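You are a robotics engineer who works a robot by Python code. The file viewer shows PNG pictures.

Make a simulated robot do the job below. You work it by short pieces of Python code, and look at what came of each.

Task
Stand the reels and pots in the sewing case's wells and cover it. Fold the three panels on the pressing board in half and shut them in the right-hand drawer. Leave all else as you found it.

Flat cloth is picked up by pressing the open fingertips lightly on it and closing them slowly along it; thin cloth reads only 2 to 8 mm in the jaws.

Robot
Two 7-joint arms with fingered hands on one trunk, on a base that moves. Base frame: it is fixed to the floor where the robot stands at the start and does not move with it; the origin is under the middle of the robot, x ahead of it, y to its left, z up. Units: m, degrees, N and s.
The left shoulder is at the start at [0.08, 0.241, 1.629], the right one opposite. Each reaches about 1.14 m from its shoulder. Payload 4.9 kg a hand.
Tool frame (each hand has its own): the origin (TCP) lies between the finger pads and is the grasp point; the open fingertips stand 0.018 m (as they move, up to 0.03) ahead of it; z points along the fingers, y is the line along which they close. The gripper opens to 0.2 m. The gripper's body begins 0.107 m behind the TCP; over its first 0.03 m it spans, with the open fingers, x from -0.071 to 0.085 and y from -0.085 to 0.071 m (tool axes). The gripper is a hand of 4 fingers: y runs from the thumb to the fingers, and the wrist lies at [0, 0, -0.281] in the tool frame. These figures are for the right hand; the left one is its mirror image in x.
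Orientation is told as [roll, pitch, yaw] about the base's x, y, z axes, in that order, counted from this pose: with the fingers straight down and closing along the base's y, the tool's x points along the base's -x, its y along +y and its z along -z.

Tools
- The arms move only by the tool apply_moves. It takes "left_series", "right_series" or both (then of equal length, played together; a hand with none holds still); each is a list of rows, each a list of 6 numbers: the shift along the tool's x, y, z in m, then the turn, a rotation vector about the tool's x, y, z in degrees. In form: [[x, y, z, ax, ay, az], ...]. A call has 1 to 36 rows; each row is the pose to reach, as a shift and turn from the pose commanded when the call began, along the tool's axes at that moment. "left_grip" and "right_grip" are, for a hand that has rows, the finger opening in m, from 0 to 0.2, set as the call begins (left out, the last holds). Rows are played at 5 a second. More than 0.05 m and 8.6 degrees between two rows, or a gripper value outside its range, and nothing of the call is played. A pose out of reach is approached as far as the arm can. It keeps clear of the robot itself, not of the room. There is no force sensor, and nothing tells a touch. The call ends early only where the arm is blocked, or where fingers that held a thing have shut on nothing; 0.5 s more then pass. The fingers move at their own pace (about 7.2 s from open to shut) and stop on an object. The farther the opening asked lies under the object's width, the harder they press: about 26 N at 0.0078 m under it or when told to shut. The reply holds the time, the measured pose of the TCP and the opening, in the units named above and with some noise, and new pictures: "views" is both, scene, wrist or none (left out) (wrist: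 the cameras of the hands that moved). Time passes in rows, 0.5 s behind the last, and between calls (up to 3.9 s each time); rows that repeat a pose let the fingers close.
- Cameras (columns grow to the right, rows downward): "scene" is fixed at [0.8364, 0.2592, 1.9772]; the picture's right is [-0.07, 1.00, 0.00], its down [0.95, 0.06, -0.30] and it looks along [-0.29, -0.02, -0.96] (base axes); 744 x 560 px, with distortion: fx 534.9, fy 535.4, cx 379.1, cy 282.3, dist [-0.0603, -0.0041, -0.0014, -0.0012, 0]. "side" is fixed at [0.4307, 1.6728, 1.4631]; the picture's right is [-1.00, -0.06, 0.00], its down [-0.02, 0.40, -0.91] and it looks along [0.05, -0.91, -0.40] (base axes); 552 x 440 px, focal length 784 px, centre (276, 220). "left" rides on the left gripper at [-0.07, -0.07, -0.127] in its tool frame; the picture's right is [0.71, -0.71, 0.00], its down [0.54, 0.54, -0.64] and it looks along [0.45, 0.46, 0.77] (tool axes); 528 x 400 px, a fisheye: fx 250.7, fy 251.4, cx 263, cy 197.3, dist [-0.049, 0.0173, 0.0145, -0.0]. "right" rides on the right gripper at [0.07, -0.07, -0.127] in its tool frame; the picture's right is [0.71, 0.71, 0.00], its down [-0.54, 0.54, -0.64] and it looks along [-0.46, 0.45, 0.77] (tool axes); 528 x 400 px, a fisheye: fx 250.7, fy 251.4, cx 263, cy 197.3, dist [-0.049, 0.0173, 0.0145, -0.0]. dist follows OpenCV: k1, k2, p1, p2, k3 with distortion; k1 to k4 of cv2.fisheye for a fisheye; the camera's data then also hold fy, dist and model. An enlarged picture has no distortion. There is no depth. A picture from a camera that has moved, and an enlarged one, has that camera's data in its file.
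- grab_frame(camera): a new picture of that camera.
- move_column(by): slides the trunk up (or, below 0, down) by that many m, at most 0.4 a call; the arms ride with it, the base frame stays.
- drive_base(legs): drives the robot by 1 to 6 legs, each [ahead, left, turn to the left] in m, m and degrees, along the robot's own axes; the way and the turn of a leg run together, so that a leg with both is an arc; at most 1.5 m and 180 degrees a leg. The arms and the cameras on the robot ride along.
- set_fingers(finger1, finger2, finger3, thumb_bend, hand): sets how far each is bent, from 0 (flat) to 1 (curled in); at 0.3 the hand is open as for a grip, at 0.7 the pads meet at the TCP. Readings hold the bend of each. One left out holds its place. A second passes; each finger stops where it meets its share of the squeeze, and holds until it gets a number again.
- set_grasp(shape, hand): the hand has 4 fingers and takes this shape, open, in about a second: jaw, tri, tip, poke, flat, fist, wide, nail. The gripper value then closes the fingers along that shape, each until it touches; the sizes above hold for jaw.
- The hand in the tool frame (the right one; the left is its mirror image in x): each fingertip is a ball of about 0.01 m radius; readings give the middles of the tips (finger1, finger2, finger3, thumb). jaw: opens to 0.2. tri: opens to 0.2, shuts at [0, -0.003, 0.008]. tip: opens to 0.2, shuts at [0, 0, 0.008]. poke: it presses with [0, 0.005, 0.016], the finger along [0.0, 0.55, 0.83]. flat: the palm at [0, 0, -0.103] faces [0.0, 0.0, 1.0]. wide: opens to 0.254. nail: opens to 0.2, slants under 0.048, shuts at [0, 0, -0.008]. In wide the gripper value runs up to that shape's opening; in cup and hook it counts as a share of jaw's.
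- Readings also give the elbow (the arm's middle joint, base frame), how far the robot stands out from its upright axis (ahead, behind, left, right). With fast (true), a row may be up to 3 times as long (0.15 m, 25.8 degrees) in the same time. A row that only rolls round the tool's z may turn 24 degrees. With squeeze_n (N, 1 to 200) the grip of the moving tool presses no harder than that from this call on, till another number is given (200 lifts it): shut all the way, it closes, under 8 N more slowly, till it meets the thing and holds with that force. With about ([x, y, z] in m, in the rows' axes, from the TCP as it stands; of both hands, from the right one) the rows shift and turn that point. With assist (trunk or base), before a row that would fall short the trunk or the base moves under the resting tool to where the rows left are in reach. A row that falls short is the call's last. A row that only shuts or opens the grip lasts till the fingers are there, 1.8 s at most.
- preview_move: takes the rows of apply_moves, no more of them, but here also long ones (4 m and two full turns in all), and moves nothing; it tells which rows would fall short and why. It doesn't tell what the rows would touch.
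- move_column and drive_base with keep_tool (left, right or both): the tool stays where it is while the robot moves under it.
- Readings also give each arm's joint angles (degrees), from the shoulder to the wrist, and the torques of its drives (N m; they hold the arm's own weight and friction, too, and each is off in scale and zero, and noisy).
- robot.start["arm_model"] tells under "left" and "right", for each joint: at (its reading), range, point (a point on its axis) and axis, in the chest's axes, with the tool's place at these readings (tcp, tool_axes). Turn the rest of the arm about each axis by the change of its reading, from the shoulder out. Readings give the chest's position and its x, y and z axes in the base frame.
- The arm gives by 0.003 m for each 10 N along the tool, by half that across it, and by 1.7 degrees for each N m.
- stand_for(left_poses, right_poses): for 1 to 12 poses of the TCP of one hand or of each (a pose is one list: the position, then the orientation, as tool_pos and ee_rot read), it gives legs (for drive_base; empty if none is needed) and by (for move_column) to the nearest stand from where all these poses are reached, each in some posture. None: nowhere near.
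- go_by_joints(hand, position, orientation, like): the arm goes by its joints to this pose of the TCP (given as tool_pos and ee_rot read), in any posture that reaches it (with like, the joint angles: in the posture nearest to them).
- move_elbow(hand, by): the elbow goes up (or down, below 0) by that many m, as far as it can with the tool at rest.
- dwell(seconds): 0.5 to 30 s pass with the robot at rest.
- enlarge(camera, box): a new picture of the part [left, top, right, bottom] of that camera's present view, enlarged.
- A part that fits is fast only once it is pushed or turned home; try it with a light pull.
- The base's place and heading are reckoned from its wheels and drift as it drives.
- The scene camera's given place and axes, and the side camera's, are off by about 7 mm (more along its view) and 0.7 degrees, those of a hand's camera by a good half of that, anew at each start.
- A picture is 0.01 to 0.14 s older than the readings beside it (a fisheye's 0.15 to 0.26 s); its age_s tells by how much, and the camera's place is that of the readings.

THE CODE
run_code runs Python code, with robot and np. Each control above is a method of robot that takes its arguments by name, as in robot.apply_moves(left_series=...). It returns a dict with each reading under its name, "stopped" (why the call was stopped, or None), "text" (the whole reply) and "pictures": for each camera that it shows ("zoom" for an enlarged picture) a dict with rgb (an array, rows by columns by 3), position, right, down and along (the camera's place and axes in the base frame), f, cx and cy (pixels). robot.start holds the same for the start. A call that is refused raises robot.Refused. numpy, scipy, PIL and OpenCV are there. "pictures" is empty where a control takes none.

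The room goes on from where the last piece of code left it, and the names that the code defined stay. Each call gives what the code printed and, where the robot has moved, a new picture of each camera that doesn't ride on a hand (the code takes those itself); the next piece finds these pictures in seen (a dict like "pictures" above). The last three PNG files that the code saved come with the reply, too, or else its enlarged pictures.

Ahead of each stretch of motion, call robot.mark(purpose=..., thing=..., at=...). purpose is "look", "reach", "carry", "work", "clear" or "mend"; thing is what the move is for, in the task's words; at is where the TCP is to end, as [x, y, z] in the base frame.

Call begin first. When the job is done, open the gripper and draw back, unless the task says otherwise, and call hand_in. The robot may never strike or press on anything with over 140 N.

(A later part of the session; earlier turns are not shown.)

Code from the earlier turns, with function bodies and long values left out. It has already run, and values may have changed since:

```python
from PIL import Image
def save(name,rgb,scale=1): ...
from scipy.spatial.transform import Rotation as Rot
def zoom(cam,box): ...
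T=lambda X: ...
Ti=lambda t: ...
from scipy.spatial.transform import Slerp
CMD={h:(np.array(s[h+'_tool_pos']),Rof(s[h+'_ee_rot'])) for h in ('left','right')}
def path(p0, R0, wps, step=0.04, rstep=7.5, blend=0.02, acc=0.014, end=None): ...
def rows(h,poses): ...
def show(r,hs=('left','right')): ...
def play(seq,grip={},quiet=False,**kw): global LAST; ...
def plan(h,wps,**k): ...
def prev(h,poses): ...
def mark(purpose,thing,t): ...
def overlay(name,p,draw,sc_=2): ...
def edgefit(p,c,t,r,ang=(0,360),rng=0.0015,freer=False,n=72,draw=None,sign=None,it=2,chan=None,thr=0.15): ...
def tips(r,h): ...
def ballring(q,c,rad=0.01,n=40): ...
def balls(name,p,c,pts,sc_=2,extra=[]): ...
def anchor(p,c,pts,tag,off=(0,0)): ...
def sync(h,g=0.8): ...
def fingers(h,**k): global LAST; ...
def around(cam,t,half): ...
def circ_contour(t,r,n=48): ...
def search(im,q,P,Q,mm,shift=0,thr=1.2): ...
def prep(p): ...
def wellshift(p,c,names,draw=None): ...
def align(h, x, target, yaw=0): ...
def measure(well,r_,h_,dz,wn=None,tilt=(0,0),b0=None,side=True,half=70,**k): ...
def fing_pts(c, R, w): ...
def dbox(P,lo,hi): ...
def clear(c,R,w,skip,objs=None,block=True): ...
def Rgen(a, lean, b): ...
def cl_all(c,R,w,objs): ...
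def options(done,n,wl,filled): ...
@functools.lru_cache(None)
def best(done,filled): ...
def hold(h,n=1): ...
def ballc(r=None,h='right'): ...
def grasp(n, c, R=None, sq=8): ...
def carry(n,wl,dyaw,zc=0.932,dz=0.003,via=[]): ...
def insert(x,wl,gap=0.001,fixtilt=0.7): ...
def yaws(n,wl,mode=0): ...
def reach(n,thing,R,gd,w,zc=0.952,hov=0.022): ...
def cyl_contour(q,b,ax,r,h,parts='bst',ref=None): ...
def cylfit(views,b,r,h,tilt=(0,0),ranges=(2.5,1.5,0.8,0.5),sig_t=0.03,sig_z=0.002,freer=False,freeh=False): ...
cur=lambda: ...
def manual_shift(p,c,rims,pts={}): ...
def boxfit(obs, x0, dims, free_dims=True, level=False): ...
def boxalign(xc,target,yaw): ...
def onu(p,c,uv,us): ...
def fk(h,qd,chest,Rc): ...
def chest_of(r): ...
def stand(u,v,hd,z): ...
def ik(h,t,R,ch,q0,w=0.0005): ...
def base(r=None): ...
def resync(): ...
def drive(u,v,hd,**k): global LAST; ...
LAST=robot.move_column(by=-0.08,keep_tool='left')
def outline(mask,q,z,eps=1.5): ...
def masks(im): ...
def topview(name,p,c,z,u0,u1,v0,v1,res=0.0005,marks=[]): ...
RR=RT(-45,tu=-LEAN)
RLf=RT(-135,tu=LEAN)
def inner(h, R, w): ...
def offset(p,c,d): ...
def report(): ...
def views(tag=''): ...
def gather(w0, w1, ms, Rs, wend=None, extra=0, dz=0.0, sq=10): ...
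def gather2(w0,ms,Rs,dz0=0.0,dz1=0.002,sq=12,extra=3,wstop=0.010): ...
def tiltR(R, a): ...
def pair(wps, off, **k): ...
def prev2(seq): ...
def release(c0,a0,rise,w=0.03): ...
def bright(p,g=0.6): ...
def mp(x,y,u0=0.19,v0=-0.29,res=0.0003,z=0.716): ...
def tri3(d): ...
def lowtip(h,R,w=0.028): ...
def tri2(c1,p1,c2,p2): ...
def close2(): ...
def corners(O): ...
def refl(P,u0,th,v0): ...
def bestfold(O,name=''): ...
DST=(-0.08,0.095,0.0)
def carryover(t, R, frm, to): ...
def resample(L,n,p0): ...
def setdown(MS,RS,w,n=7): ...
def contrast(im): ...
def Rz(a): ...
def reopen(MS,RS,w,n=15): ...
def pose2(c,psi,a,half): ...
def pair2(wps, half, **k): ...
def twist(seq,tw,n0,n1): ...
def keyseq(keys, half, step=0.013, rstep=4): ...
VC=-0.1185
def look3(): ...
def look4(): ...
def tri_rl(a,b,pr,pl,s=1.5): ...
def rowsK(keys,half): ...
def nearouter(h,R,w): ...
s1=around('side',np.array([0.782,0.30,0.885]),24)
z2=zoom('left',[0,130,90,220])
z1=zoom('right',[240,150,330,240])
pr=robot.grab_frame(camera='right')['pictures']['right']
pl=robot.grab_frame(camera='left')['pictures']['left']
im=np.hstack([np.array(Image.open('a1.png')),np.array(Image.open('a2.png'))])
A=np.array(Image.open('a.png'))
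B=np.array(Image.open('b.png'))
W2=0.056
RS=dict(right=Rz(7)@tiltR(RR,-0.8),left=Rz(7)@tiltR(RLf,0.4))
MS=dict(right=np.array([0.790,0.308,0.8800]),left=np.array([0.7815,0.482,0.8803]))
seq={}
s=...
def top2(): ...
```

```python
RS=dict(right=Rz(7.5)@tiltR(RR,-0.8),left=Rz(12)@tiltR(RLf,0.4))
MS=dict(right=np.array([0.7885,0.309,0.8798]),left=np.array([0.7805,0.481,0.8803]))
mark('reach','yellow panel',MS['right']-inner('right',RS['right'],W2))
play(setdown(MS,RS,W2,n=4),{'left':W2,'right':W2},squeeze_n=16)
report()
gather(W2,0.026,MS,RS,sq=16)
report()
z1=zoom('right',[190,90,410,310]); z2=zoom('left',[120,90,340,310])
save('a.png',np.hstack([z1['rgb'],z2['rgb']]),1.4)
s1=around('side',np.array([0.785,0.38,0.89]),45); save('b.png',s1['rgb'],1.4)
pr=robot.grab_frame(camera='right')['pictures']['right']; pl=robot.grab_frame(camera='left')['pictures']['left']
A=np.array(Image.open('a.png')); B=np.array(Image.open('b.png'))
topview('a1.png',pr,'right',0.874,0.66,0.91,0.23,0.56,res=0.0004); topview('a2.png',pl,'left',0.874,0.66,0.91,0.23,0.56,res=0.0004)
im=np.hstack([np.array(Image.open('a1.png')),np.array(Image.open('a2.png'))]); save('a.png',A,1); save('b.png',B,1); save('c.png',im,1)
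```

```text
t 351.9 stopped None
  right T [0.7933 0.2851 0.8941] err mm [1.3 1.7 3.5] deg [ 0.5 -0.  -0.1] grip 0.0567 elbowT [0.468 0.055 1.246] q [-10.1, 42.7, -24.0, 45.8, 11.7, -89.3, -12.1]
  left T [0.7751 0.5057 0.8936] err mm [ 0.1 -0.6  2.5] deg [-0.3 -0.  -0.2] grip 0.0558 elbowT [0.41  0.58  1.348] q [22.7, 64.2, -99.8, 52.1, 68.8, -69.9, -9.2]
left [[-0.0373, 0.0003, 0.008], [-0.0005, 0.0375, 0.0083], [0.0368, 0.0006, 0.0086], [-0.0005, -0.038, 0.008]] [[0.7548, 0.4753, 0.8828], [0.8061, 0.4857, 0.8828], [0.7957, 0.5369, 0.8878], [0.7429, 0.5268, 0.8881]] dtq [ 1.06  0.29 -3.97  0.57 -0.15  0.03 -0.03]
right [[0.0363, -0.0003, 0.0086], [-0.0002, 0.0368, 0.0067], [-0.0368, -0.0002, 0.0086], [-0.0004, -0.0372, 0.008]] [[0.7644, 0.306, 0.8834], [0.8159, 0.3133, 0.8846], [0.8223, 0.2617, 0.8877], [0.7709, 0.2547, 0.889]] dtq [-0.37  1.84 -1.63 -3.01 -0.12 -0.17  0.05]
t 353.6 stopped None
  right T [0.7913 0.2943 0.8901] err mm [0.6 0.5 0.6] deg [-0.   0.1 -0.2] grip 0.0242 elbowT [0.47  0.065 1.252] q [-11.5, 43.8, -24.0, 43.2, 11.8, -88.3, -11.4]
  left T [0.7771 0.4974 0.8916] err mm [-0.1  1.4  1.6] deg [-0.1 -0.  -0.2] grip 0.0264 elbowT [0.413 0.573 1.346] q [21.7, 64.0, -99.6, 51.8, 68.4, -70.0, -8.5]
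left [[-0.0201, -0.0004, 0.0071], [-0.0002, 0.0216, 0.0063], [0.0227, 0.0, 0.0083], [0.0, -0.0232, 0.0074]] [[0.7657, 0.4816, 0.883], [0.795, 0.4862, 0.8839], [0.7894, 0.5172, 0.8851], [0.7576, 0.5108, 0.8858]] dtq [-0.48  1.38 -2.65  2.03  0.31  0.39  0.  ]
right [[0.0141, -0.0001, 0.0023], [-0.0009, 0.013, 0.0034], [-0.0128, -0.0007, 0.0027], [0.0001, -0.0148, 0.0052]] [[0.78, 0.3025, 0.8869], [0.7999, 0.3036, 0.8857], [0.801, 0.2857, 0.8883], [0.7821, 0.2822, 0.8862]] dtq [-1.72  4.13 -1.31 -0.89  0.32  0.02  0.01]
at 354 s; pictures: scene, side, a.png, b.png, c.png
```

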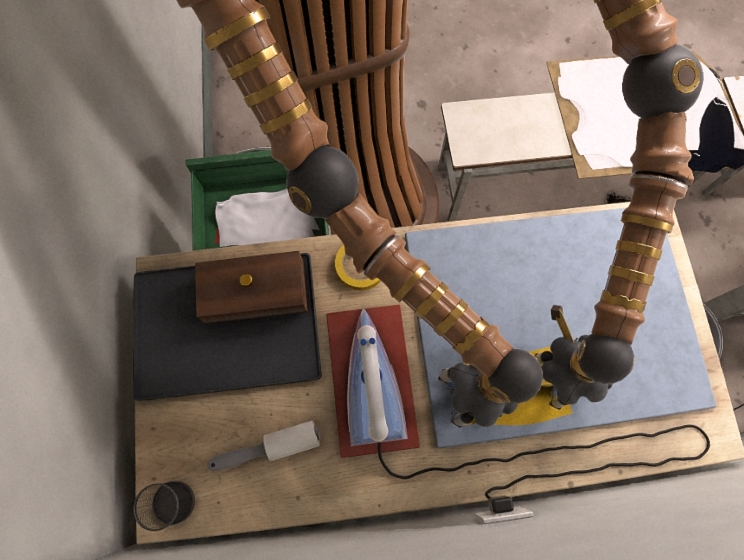

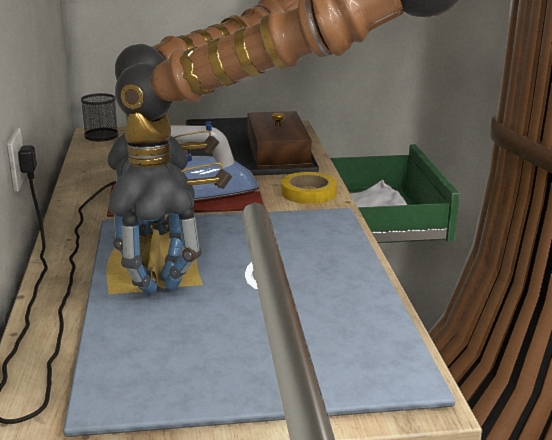

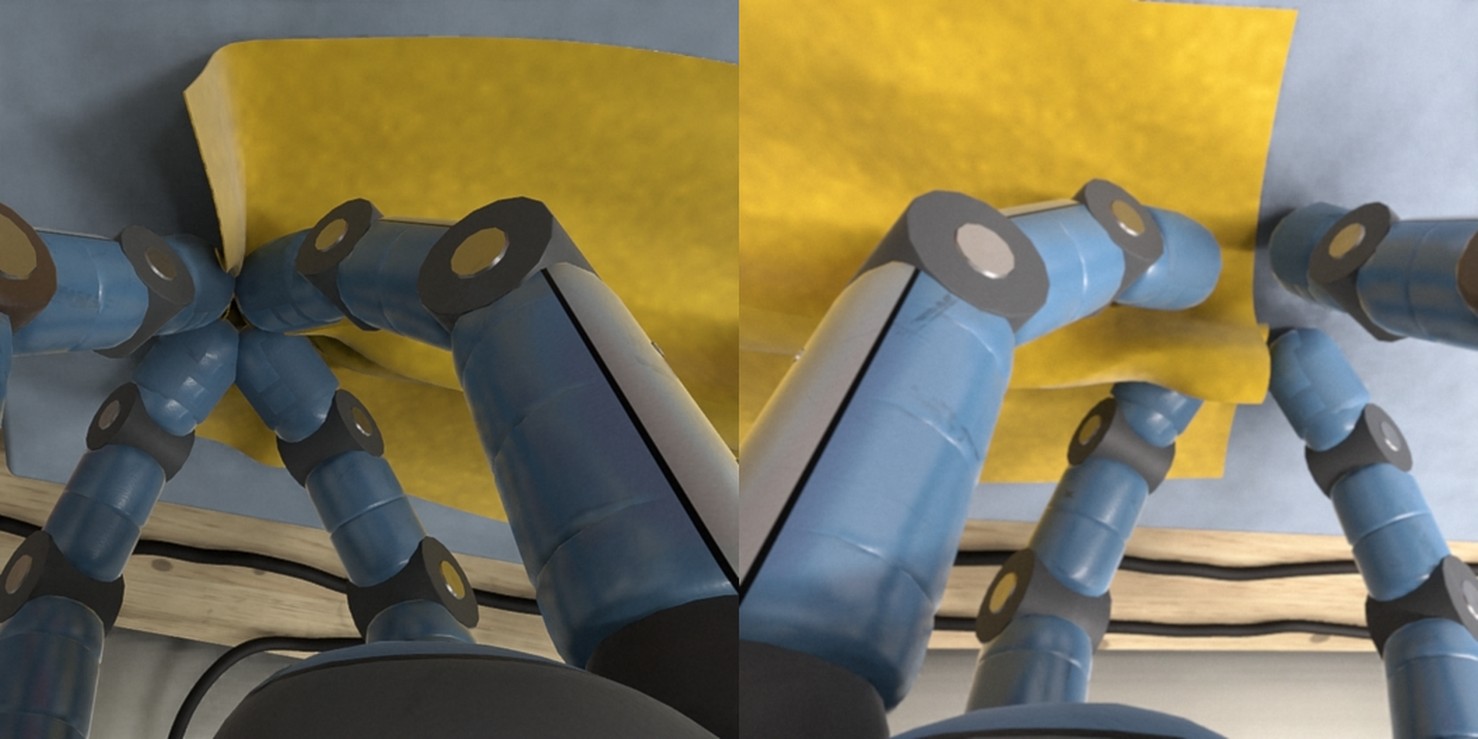

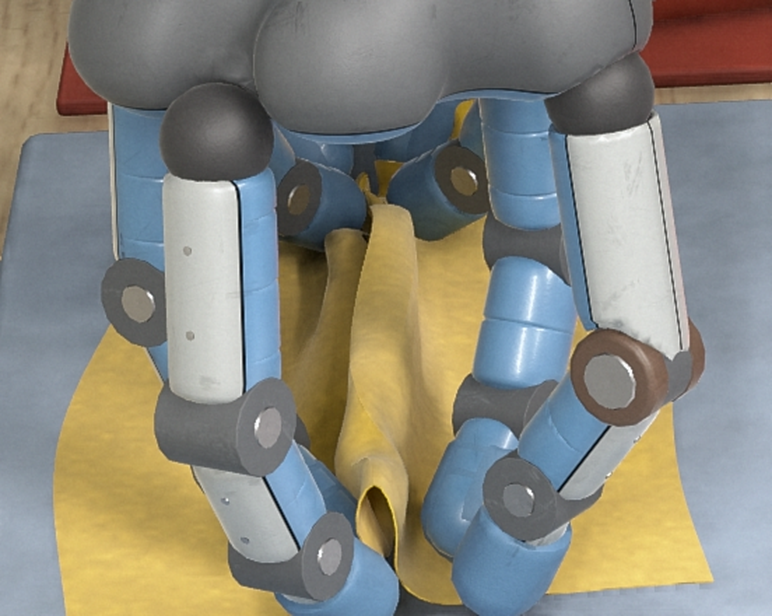

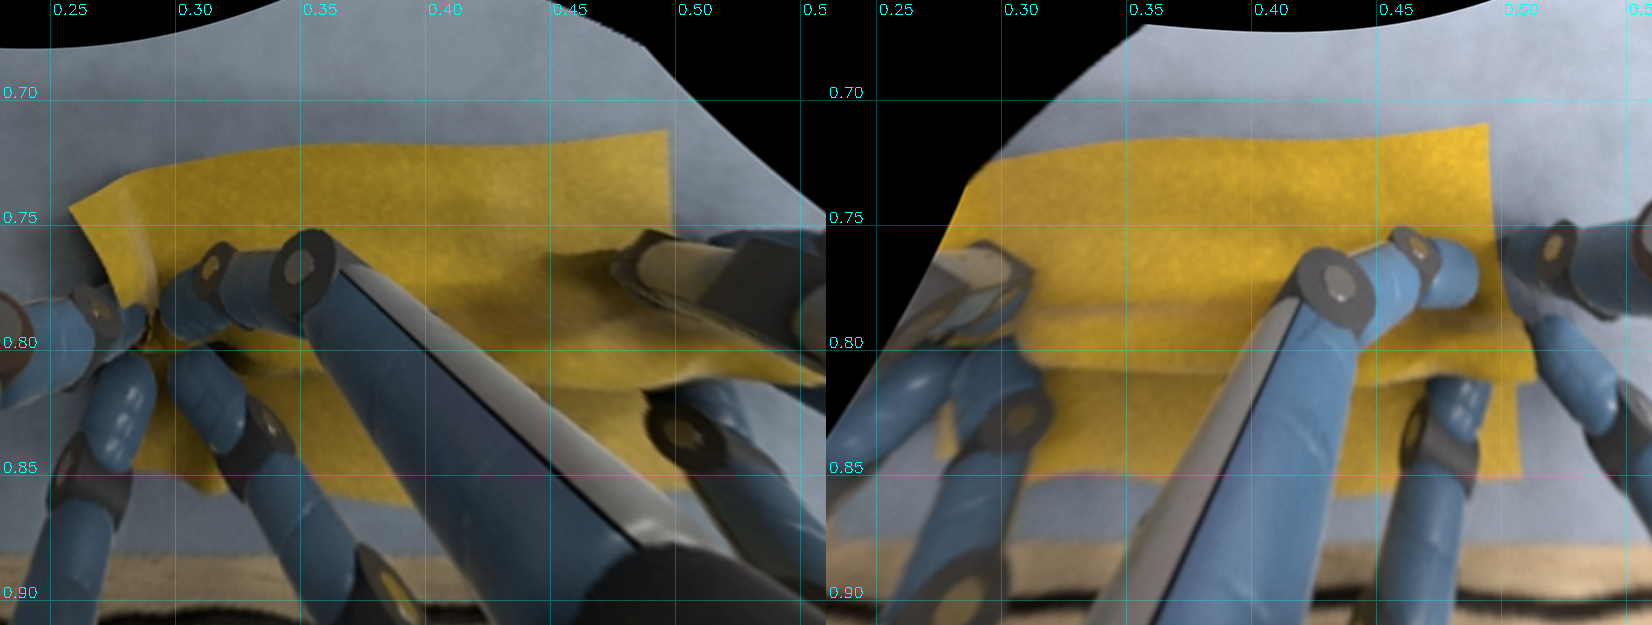

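```python
gather2(0.026,MS,RS,dz0=0.0,dz1=0.0018,sq=16)
report()
pR=T(CMD['right'][0]); pL=T(CMD['left'][0]); print(pR,pL)
mark('work','yellow panel',pR+[0,0,0.10])
dzs=[0.005,0.012,0.022,0.034,0.045]
seq={'right':[(Ti(pR+[0,0,dz]),Rz(4*dz/0.045)@RS['right']) for dz in dzs],
     'left':[(Ti(pL+[0,0.002*dz/0.045,dz]),Rz(-7*dz/0.045)@RS['left']) for dz in dzs]}
play(seq)
report()
save('b.png',np.hstack([robot.grab_frame(camera=c)['pictures'][c]['rgb'] for c in ('right','left')]),1.5)
z3=around('side',np.array([0.785,0.42,0.91]),65); save('c.png',z3['rgb'],1.3)
```

```text
t 356.0 stopped None
  right T [0.7904 0.2994 0.8917] err mm [0.5 0.1 1. ] deg [-0.   0.1 -0.2] grip 0.0212 elbowT [0.471 0.069 1.255] q [-12.1, 44.2, -23.9, 42.5, 11.9, -88.2, -11.0]
  left T [0.7793 0.49   0.8936] err mm [ 0.9 -0.5  2.4] deg [-0.1  0.  -0.2] grip 0.0 elbowT [0.415 0.57  1.347] q [21.2, 64.0, -99.3, 51.7, 68.5, -70.2, -8.2]
left [[-0.0119, -0.0024, 0.01], [0.0019, 0.0093, 0.0105], [0.0115, 0.0018, 0.0112], [0.0003, -0.009, 0.0101]] [[0.7706, 0.4824, 0.8829], [0.788, 0.4876, 0.8827], [0.7869, 0.4997, 0.8832], [0.7718, 0.4962, 0.8842]] dtq [ 1.48  1.22 -4.01  1.21 -0.28 -0.22  0.  ]
right [[0.0144, 0.0002, 0.0037], [-0.0001, 0.0107, 0.0033], [-0.0093, 0.0005, 0.0027], [-0.0001, -0.0138, 0.0058]] [[0.7791, 0.308, 0.8871], [0.797, 0.3075, 0.8875], [0.7981, 0.2939, 0.8896], [0.782, 0.2879, 0.8871]] dtq [-0.82  4.54 -1.56 -0.2   0.12 -0.09  0.08]
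[0.7899 0.2994 0.8907] [0.7784 0.4905 0.8912]
t 357.8 stopped None
  right T [0.79   0.2997 0.936 ] err mm [0.1 0.3 0.3] deg [-0.2  0.1 -0.1] grip 0.0212 elbowT [0.468 0.056 1.246] q [-10.2, 42.8, -24.8, 51.9, 11.6, -95.4, -14.4]
  left T [0.7784 0.493  0.9356] err mm [ 0.   0.5 -0.6] deg [ 0.2 -0.1 -0. ] grip 0.0 elbowT [0.409 0.599 1.366] q [25.0, 66.7, -99.4, 60.0, 67.6, -73.5, -11.4]
left [[-0.0119, -0.0024, 0.01], [0.0019, 0.0093, 0.0105], [0.0117, 0.0015, 0.0106], [0.0003, -0.009, 0.0101]] [[0.7689, 0.4866, 0.9248], [0.7868, 0.4896, 0.9247], [0.7871, 0.5021, 0.9259], [0.7717, 0.5001, 0.9262]] dtq [ 0.61  3.   -0.81  2.12 -0.03 -0.06  0.  ]
right [[0.0144, 0.0002, 0.0037], [-0.0001, 0.0107, 0.0033], [-0.0093, 0.0005, 0.0027], [-0.0001, -0.0138, 0.0058]] [[0.7782, 0.3074, 0.9314], [0.796, 0.3082, 0.9318], [0.7981, 0.2947, 0.9339], [0.7825, 0.2876, 0.9314]] dtq [-0.9   5.51 -1.02  0.18  0.02 -0.04 -0.06]
at 359 s; pictures: scene, side, b.png, c.png
```

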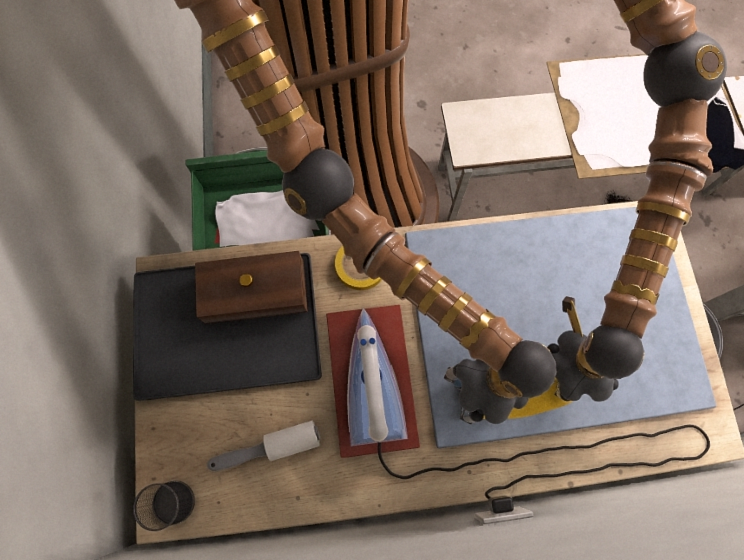

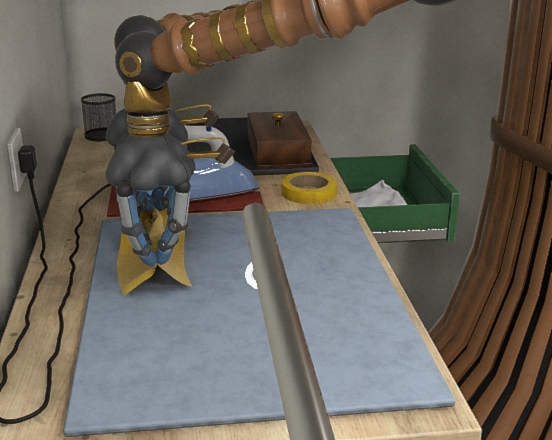

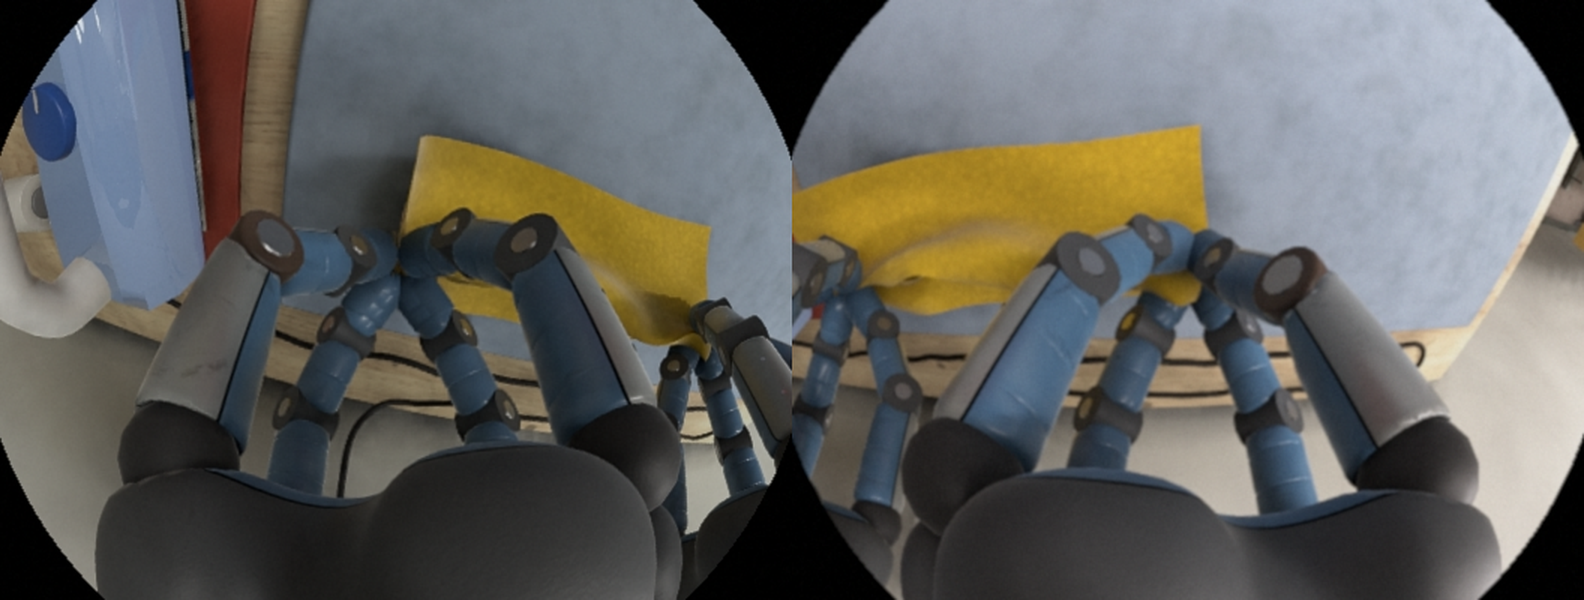

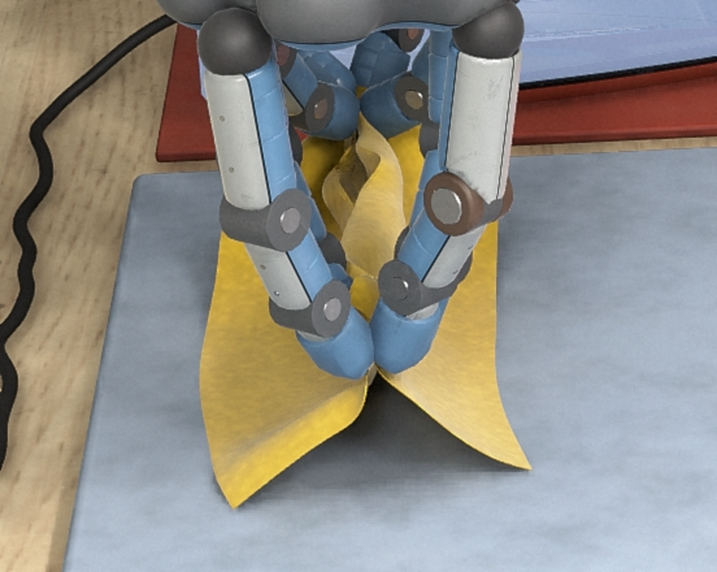

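```python
HALF=np.linalg.norm(CMD['left'][0]-CMD['right'][0])/2; print(HALF)
def keyseq2(keys,half,**k):
    # keys: (u, v, z, yaw, tilt, twist right, twist left)
    def P(k_):
        p=pose2(k_[:3],k_[3],k_[4],half)
        return {h:(Ti(p[h][0]),p[h][1]@Rot.from_rotvec([0,0,-np.radians(t)]).as_matrix()) for h,t in (('right',k_[5]),('left',k_[6]))}
    K=[P(k_) for k_ in keys]; c0=(CMD['left'][0]+CMD['right'][0])/2
    mid=path(c0,np.eye(3),[(Ti(np.array(k_[:3])),None) for k_ in keys],**k)
    C=np.array([c0]+[Ti(np.array(k_[:3])) for k_ in keys]); idx=np.arange(len(C))
    O=np.array([(CMD['left'][0]-CMD['right'][0])/2]+[(p['left'][0]-p['right'][0])/2 for p in K])
    sl={h:Slerp(idx,Rot.from_matrix([CMD[h][1]]+[p[h][1] for p in K])) for h in ('right','left')}
    xs=np.linspace(0,len(C)-1,3001); PP=np.array([np.interp(xs,idx,C[:,j]) for j in range(3)]).T; last=0; out={'right':[],'left':[]}
    for i,(p,_) in enumerate(mid):
        j=last+np.argmin(np.linalg.norm(PP[last:]-p,axis=1)); last=j; x=xs[j] if i<len(mid)-1 else len(C)-1
        o=np.array([np.interp(x,idx,O[:,m]) for m in range(3)]); o*=np.interp(x,idx,np.linalg.norm(O,axis=1))/np.linalg.norm(o)
        out['right'].append((p-o,sl['right'](x).as_matrix())); out['left'].append((p+o,sl['left'](x).as_matrix()))
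    return out
seq=keyseq2([(0.775,0.397,0.98,3,2,10,0),(0.50,0.41,0.995,8,18,20,0)],HALF,step=0.04,acc=0.01,blend=0.025,end=0.01)
prev2(seq)
mark('carry','yellow panel',np.array([0.34,-0.214,0.86]))
play(seq)
drive(*DST)
save('b.png',np.hstack([robot.grab_frame(camera=c)['pictures'][c]['rgb'] for c in ('right','left')]),1.5)
z3=around('side',np.array([0.43,0.28,0.96]),65); save('c.png',z3['rgb'],1.3)
```

```text
0.0967203998265301
13 every row is in reach
left fingertips at the last pose, as now bent (base frame): [[0.381, 0.579, 0.982], [0.398, 0.585, 0.988], [0.394, 0.599, 0.989], [0.38, 0.593, 0.985]]
right fingertips at the last pose, as now bent (base frame): [[0.436, 0.405, 0.987], [0.45, 0.414, 0.993], [0.456, 0.402, 0.996], [0.447, 0.39, 0.99]]
t 365.8 stopped None
  right T [0.5128 0.3148 0.9952] err mm [-0.6  0.6  0.2] deg [ 0.1  0.2 -0.2] grip 0.0211 elbowT [ 0.262 -0.024  1.114] q [-8.1, 10.2, -42.5, 109.4, -12.0, -111.2, -13.3]
  left T [0.4865 0.5065 0.9955] err mm [-0.1  0.7  0.5] deg [0.2 0.  0. ] grip 0.0 elbowT [0.158 0.78  1.368] q [68.3, 69.3, -124.2, 128.2, 32.5, -77.7, 25.2]
leg [ -0.122  -0.02  -12.95 ] base [-0.082   0.0908 -0.35  ] None [-0.0935, 0.08, 1.5482]
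t 367.7 stopped None
  left T [0.4423 0.3593 0.9956] err mm [0. 0. 0.] deg [0. 0. 0.] grip 0.0 elbowT [0.186 0.701 1.368] q [68.3, 69.2, -124.2, 128.1, 32.5, -77.7, 25.1]
  right T [0.4244 0.1666 0.9961] err mm [0. 0. 0.] deg [0. 0. 0.] grip 0.0211 elbowT [ 0.103 -0.106  1.114] q [-8.1, 10.3, -42.5, 109.3, -11.9, -111.2, -13.2]
at 369 s; pictures: scene, side, b.png, c.png
```

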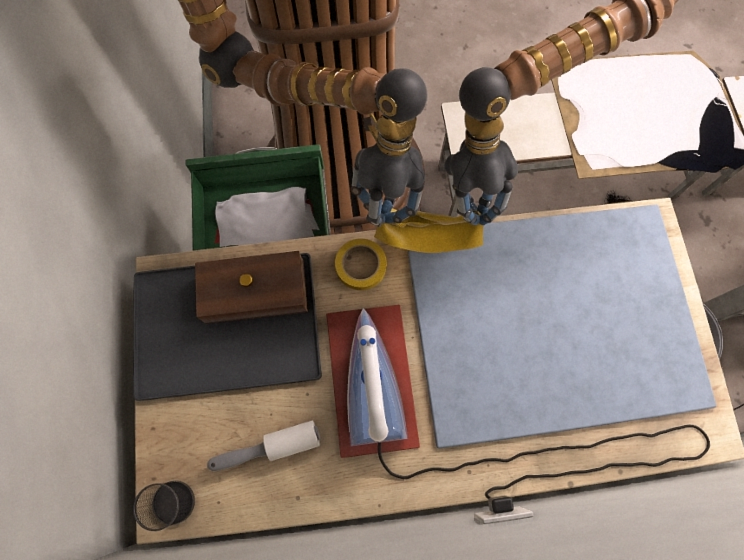

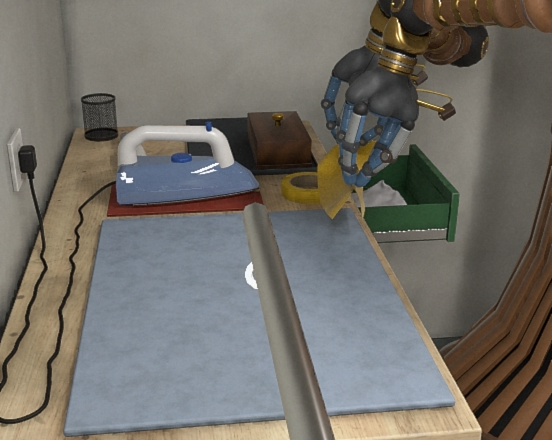

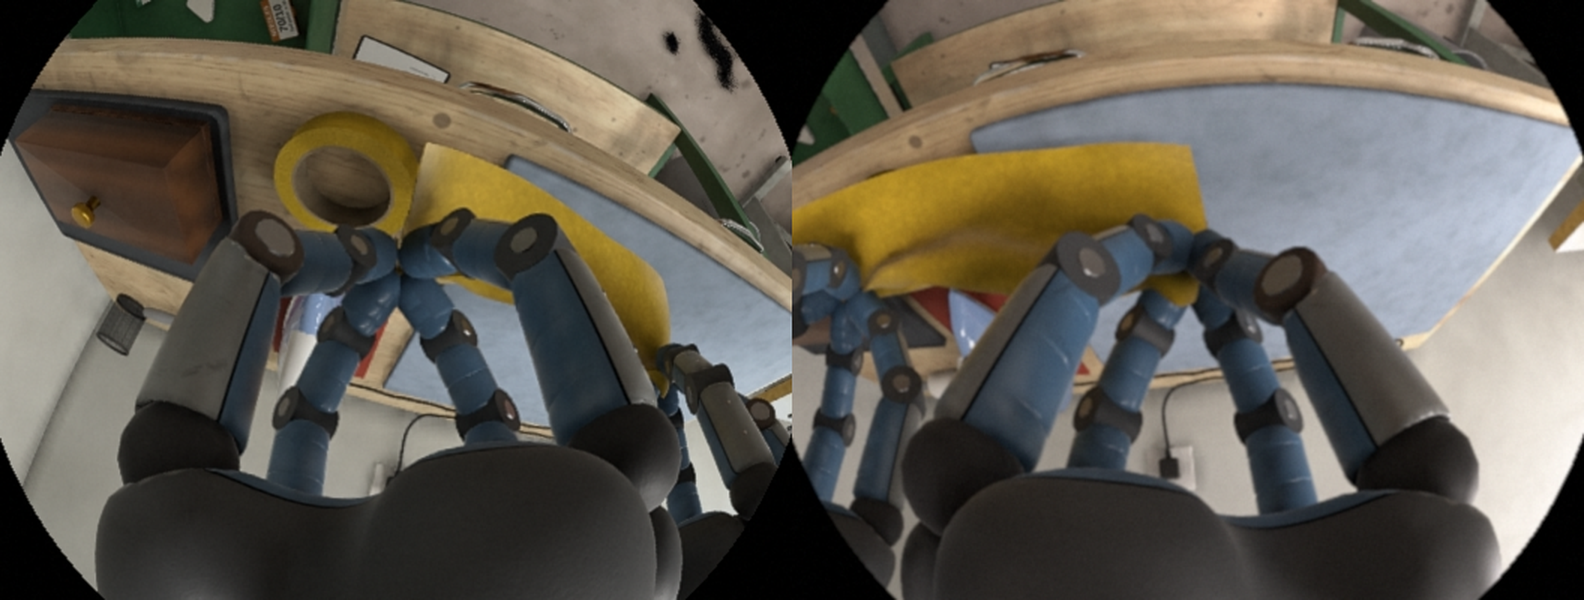

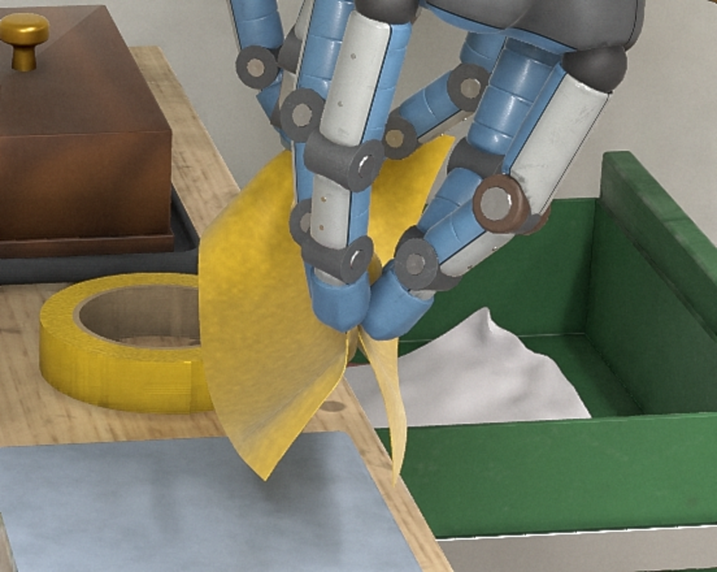

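```python
seq=keyseq2([(0.31,0.15,0.985,0,22,18,0),(0.26,VC,0.935,0,6,14,0),(0.235,VC,0.86,0,-14,12,0)],HALF,step=0.04,acc=0.01,blend=0.04,end=0.006)
prev2(seq)
mark('carry','yellow panel',np.array([0.235,-0.215,0.86]))
play(seq)
pr,pl,ps,z3=look3()
```

```text
19 every row is in reach
left fingertips at the last pose, as now bent (base frame): [[0.225, 0.013, 0.851], [0.242, 0.017, 0.847], [0.242, 0.031, 0.847], [0.227, 0.027, 0.852]]
right fingertips at the last pose, as now bent (base frame): [[0.258, -0.164, 0.857], [0.274, -0.159, 0.854], [0.279, -0.174, 0.856], [0.266, -0.182, 0.857]]
t 377.5 stopped None
  right T [ 0.2359 -0.2166  0.8594] err mm [ 0.9 -1.3 -0.6] deg [ 0.1 -0.   0.2] grip 0.0211 elbowT [-0.111 -0.139  1.113] q [5.1, -19.4, 1.3, 117.7, -7.7, -111.1, -66.6]
  left T [ 0.2361 -0.022   0.8593] err mm [ 1.1 -0.2 -0.7] deg [ 0.1 -0.1  0.1] grip 0.0 elbowT [0.161 0.34  1.129] q [17.6, 19.9, -87.5, 95.2, 31.6, -105.5, 28.7]
at 379 s; pictures: scene, side, b.png, a.png, c.png
```

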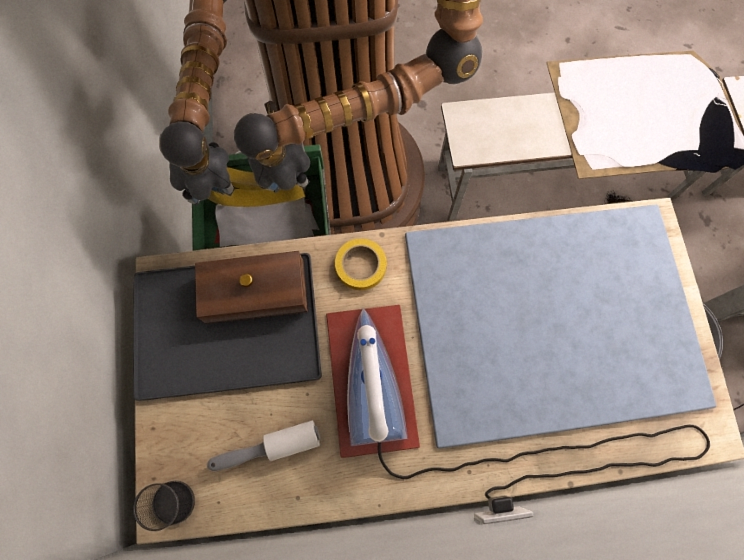

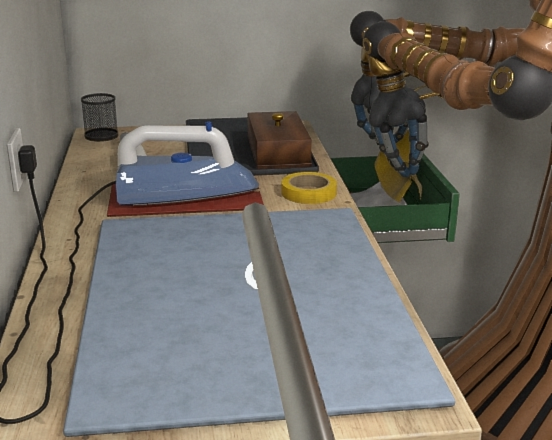

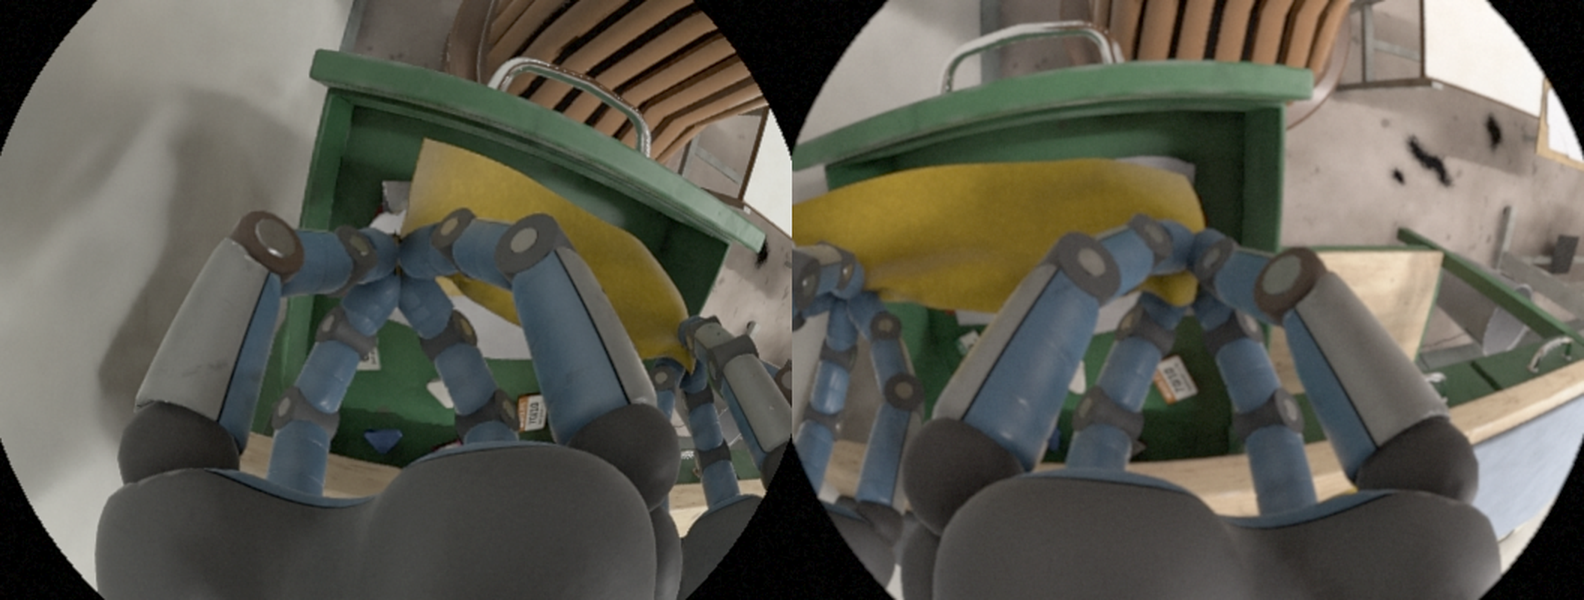

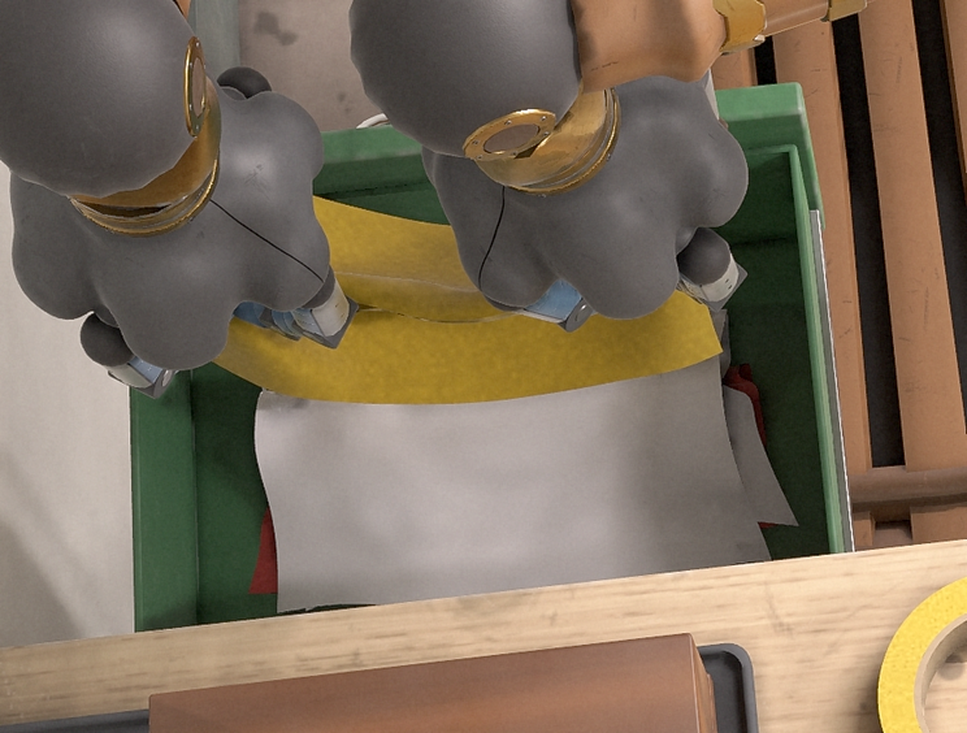

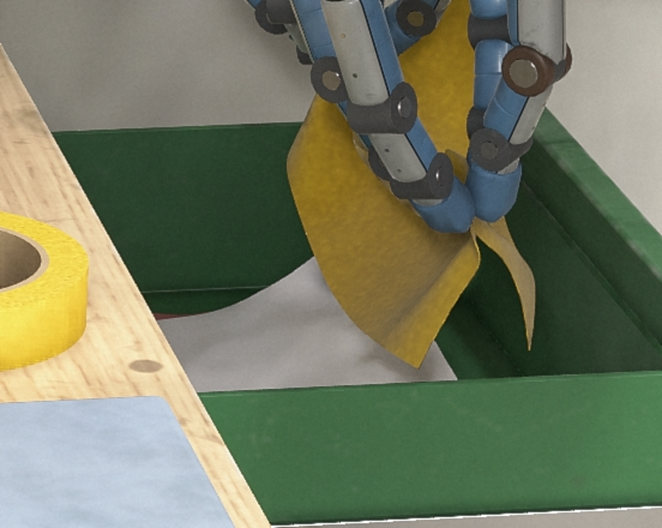

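```python
mark('mend','yellow panel',np.array([0.535,0.273,0.898]))
seq=keyseq2([(0.265,VC,0.94,0,10,10,0),(0.33,0.13,0.985,0,22,6,0),(0.525,0.37,0.97,0,6,0,0),(0.535,0.37,0.899,0,0,0,0)],HALF,step=0.04,acc=0.01,blend=0.04,end=0.004)
prev2(seq)
play(seq)
def lookB(t=(0.535,0.37,0.90)):
    pr=robot.grab_frame(camera='right')['pictures']['right']; pl=robot.grab_frame(camera='left')['pictures']['left']
    save('b.png',np.hstack([pr['rgb'],pl['rgb']]),1.5)
    z3=around('side',np.array(t),60); save('c.png',z3['rgb'],1.3)
    ps=zoom('scene',[400,210,570,340]); save('a.png',ps['rgb'],1.3)
    return pr,pl,ps,z3
pr,pl,ps,z3=lookB()
```

```text
26 every row is in reach
left fingertips at the last pose, as now bent (base frame): [[0.433, 0.549, 0.888], [0.45, 0.553, 0.888], [0.449, 0.567, 0.89], [0.434, 0.563, 0.89]]
right fingertips at the last pose, as now bent (base frame): [[0.465, 0.374, 0.894], [0.483, 0.375, 0.895], [0.483, 0.36, 0.897], [0.469, 0.355, 0.895]]
t 385.2 stopped None
  right T [0.5357 0.2731 0.8983] err mm [ 0.7 -0.1 -0.7] deg [-0.1 -0.1  0.1] grip 0.0208 elbowT [ 0.263 -0.017  1.21 ] q [-22.1, 36.8, -35.3, 60.0, 16.3, -95.8, 6.6]
  left T [0.5362 0.4661 0.8987] err mm [ 1.2 -0.6 -0.3] deg [ 0.  -0.2 -0.1] grip 0.0 elbowT [0.227 0.665 1.345] q [61.5, 65.2, -114.5, 93.4, 56.9, -73.3, -0.6]
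at 386 s; pictures: scene, side, b.png, c.png, a.png
```

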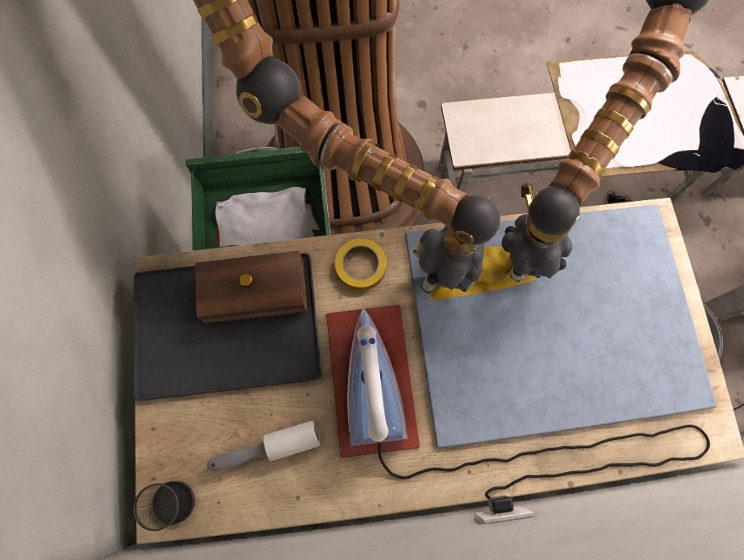

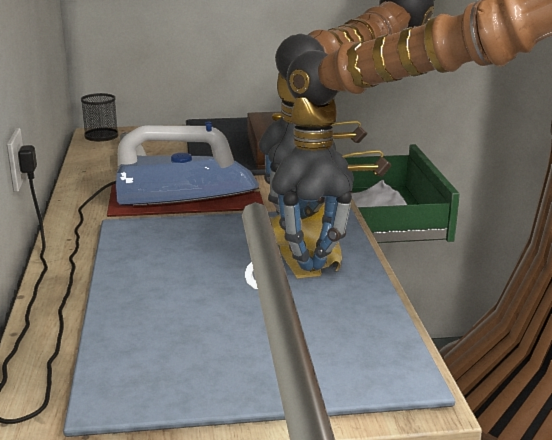

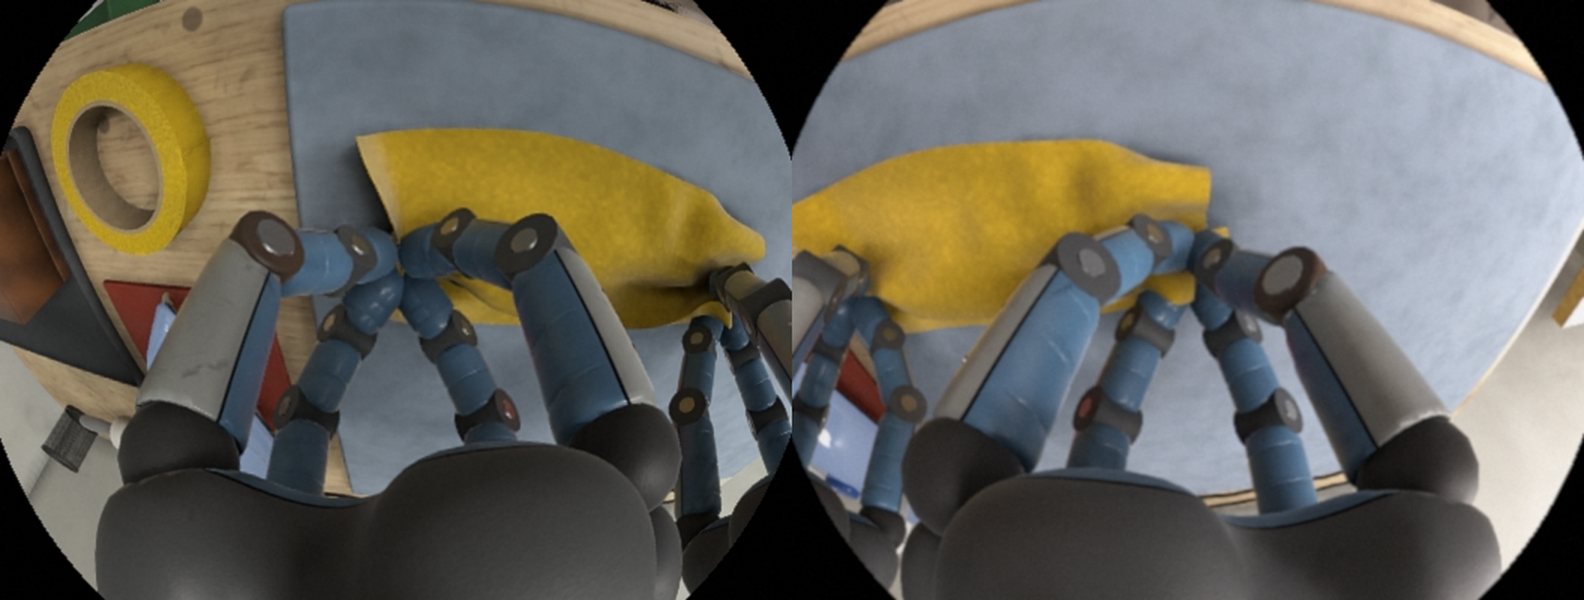

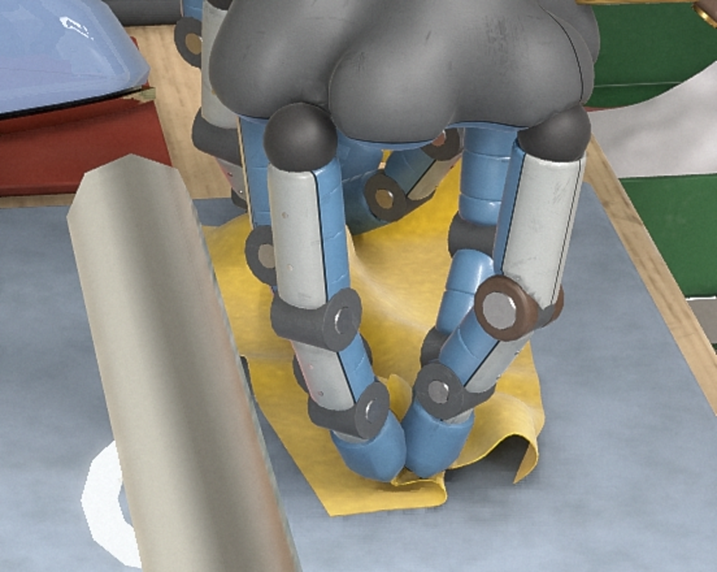

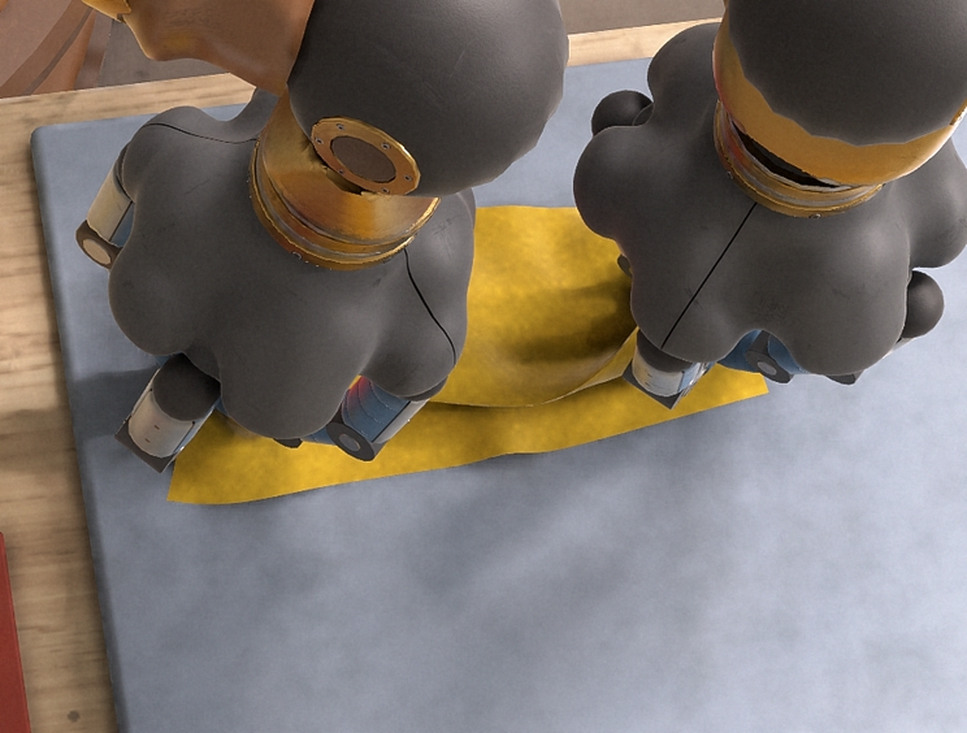

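```python
pR=T(CMD['right'][0]); pL=T(CMD['left'][0])
n=9
sR=[(Ti(pR+[0,0,d]),CMD['right'][1]) for d in (0,0,0.001,0.002,0.004,0.008,0.013,0.018,0.020)]
sL=[(Ti(pL+[0,0,0.03*(lambda a:a*a*(3-2*a))(min(1,(i+1)/6))]),CMD['left'][1]) for i in range(n)]
play(dict(right=sR,left=sL),{'right':0.05})
report()
pr,pl,ps,z3=lookB()
z1=zoom('right',[190,60,440,310]); z2=zoom('left',[0,100,150,250]); save('a.png',np.hstack([z1['rgb'],z2['rgb']]),1.4)
```

```text
t 392.4 stopped None
  right T [0.536  0.2722 0.9183] err mm [ 1.  -1.1 -0.7] deg [-0.1 -0.1  0.1] grip 0.0501 elbowT [ 0.265 -0.02   1.21 ] q [-21.5, 36.7, -35.2, 63.0, 16.2, -98.6, 6.6]
  left T [0.5359 0.4667 0.9285] err mm [ 0.9 -0.1 -0.5] deg [ 0.   0.2 -0.1] grip 0.0 elbowT [0.226 0.673 1.358] q [62.3, 67.0, -112.9, 96.3, 58.6, -76.0, -0.3]
left [[-0.0122, -0.0024, 0.0096], [0.0019, 0.0105, 0.0102], [0.0116, 0.0014, 0.0096], [0.0003, -0.009, 0.0101]] [[0.5255, 0.4608, 0.9183], [0.5446, 0.4617, 0.9177], [0.5451, 0.4748, 0.9197], [0.5297, 0.4743, 0.9192]] dtq [ 0.32 -2.44  0.93  3.75  0.01 -0.03 -0.05]
right [[0.0351, -0.0002, 0.0081], [0.0004, 0.0349, 0.0084], [-0.035, -0.0003, 0.0081], [-0.0005, -0.0351, 0.0083]] [[0.511, 0.2958, 0.9076], [0.5604, 0.2961, 0.9073], [0.5606, 0.2465, 0.913], [0.5116, 0.2462, 0.9127]] dtq [-0.5   2.32 -0.2   0.08  0.04 -0.1  -0.04]
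at 392 s; pictures: scene, side, b.png, c.png, a.png
```

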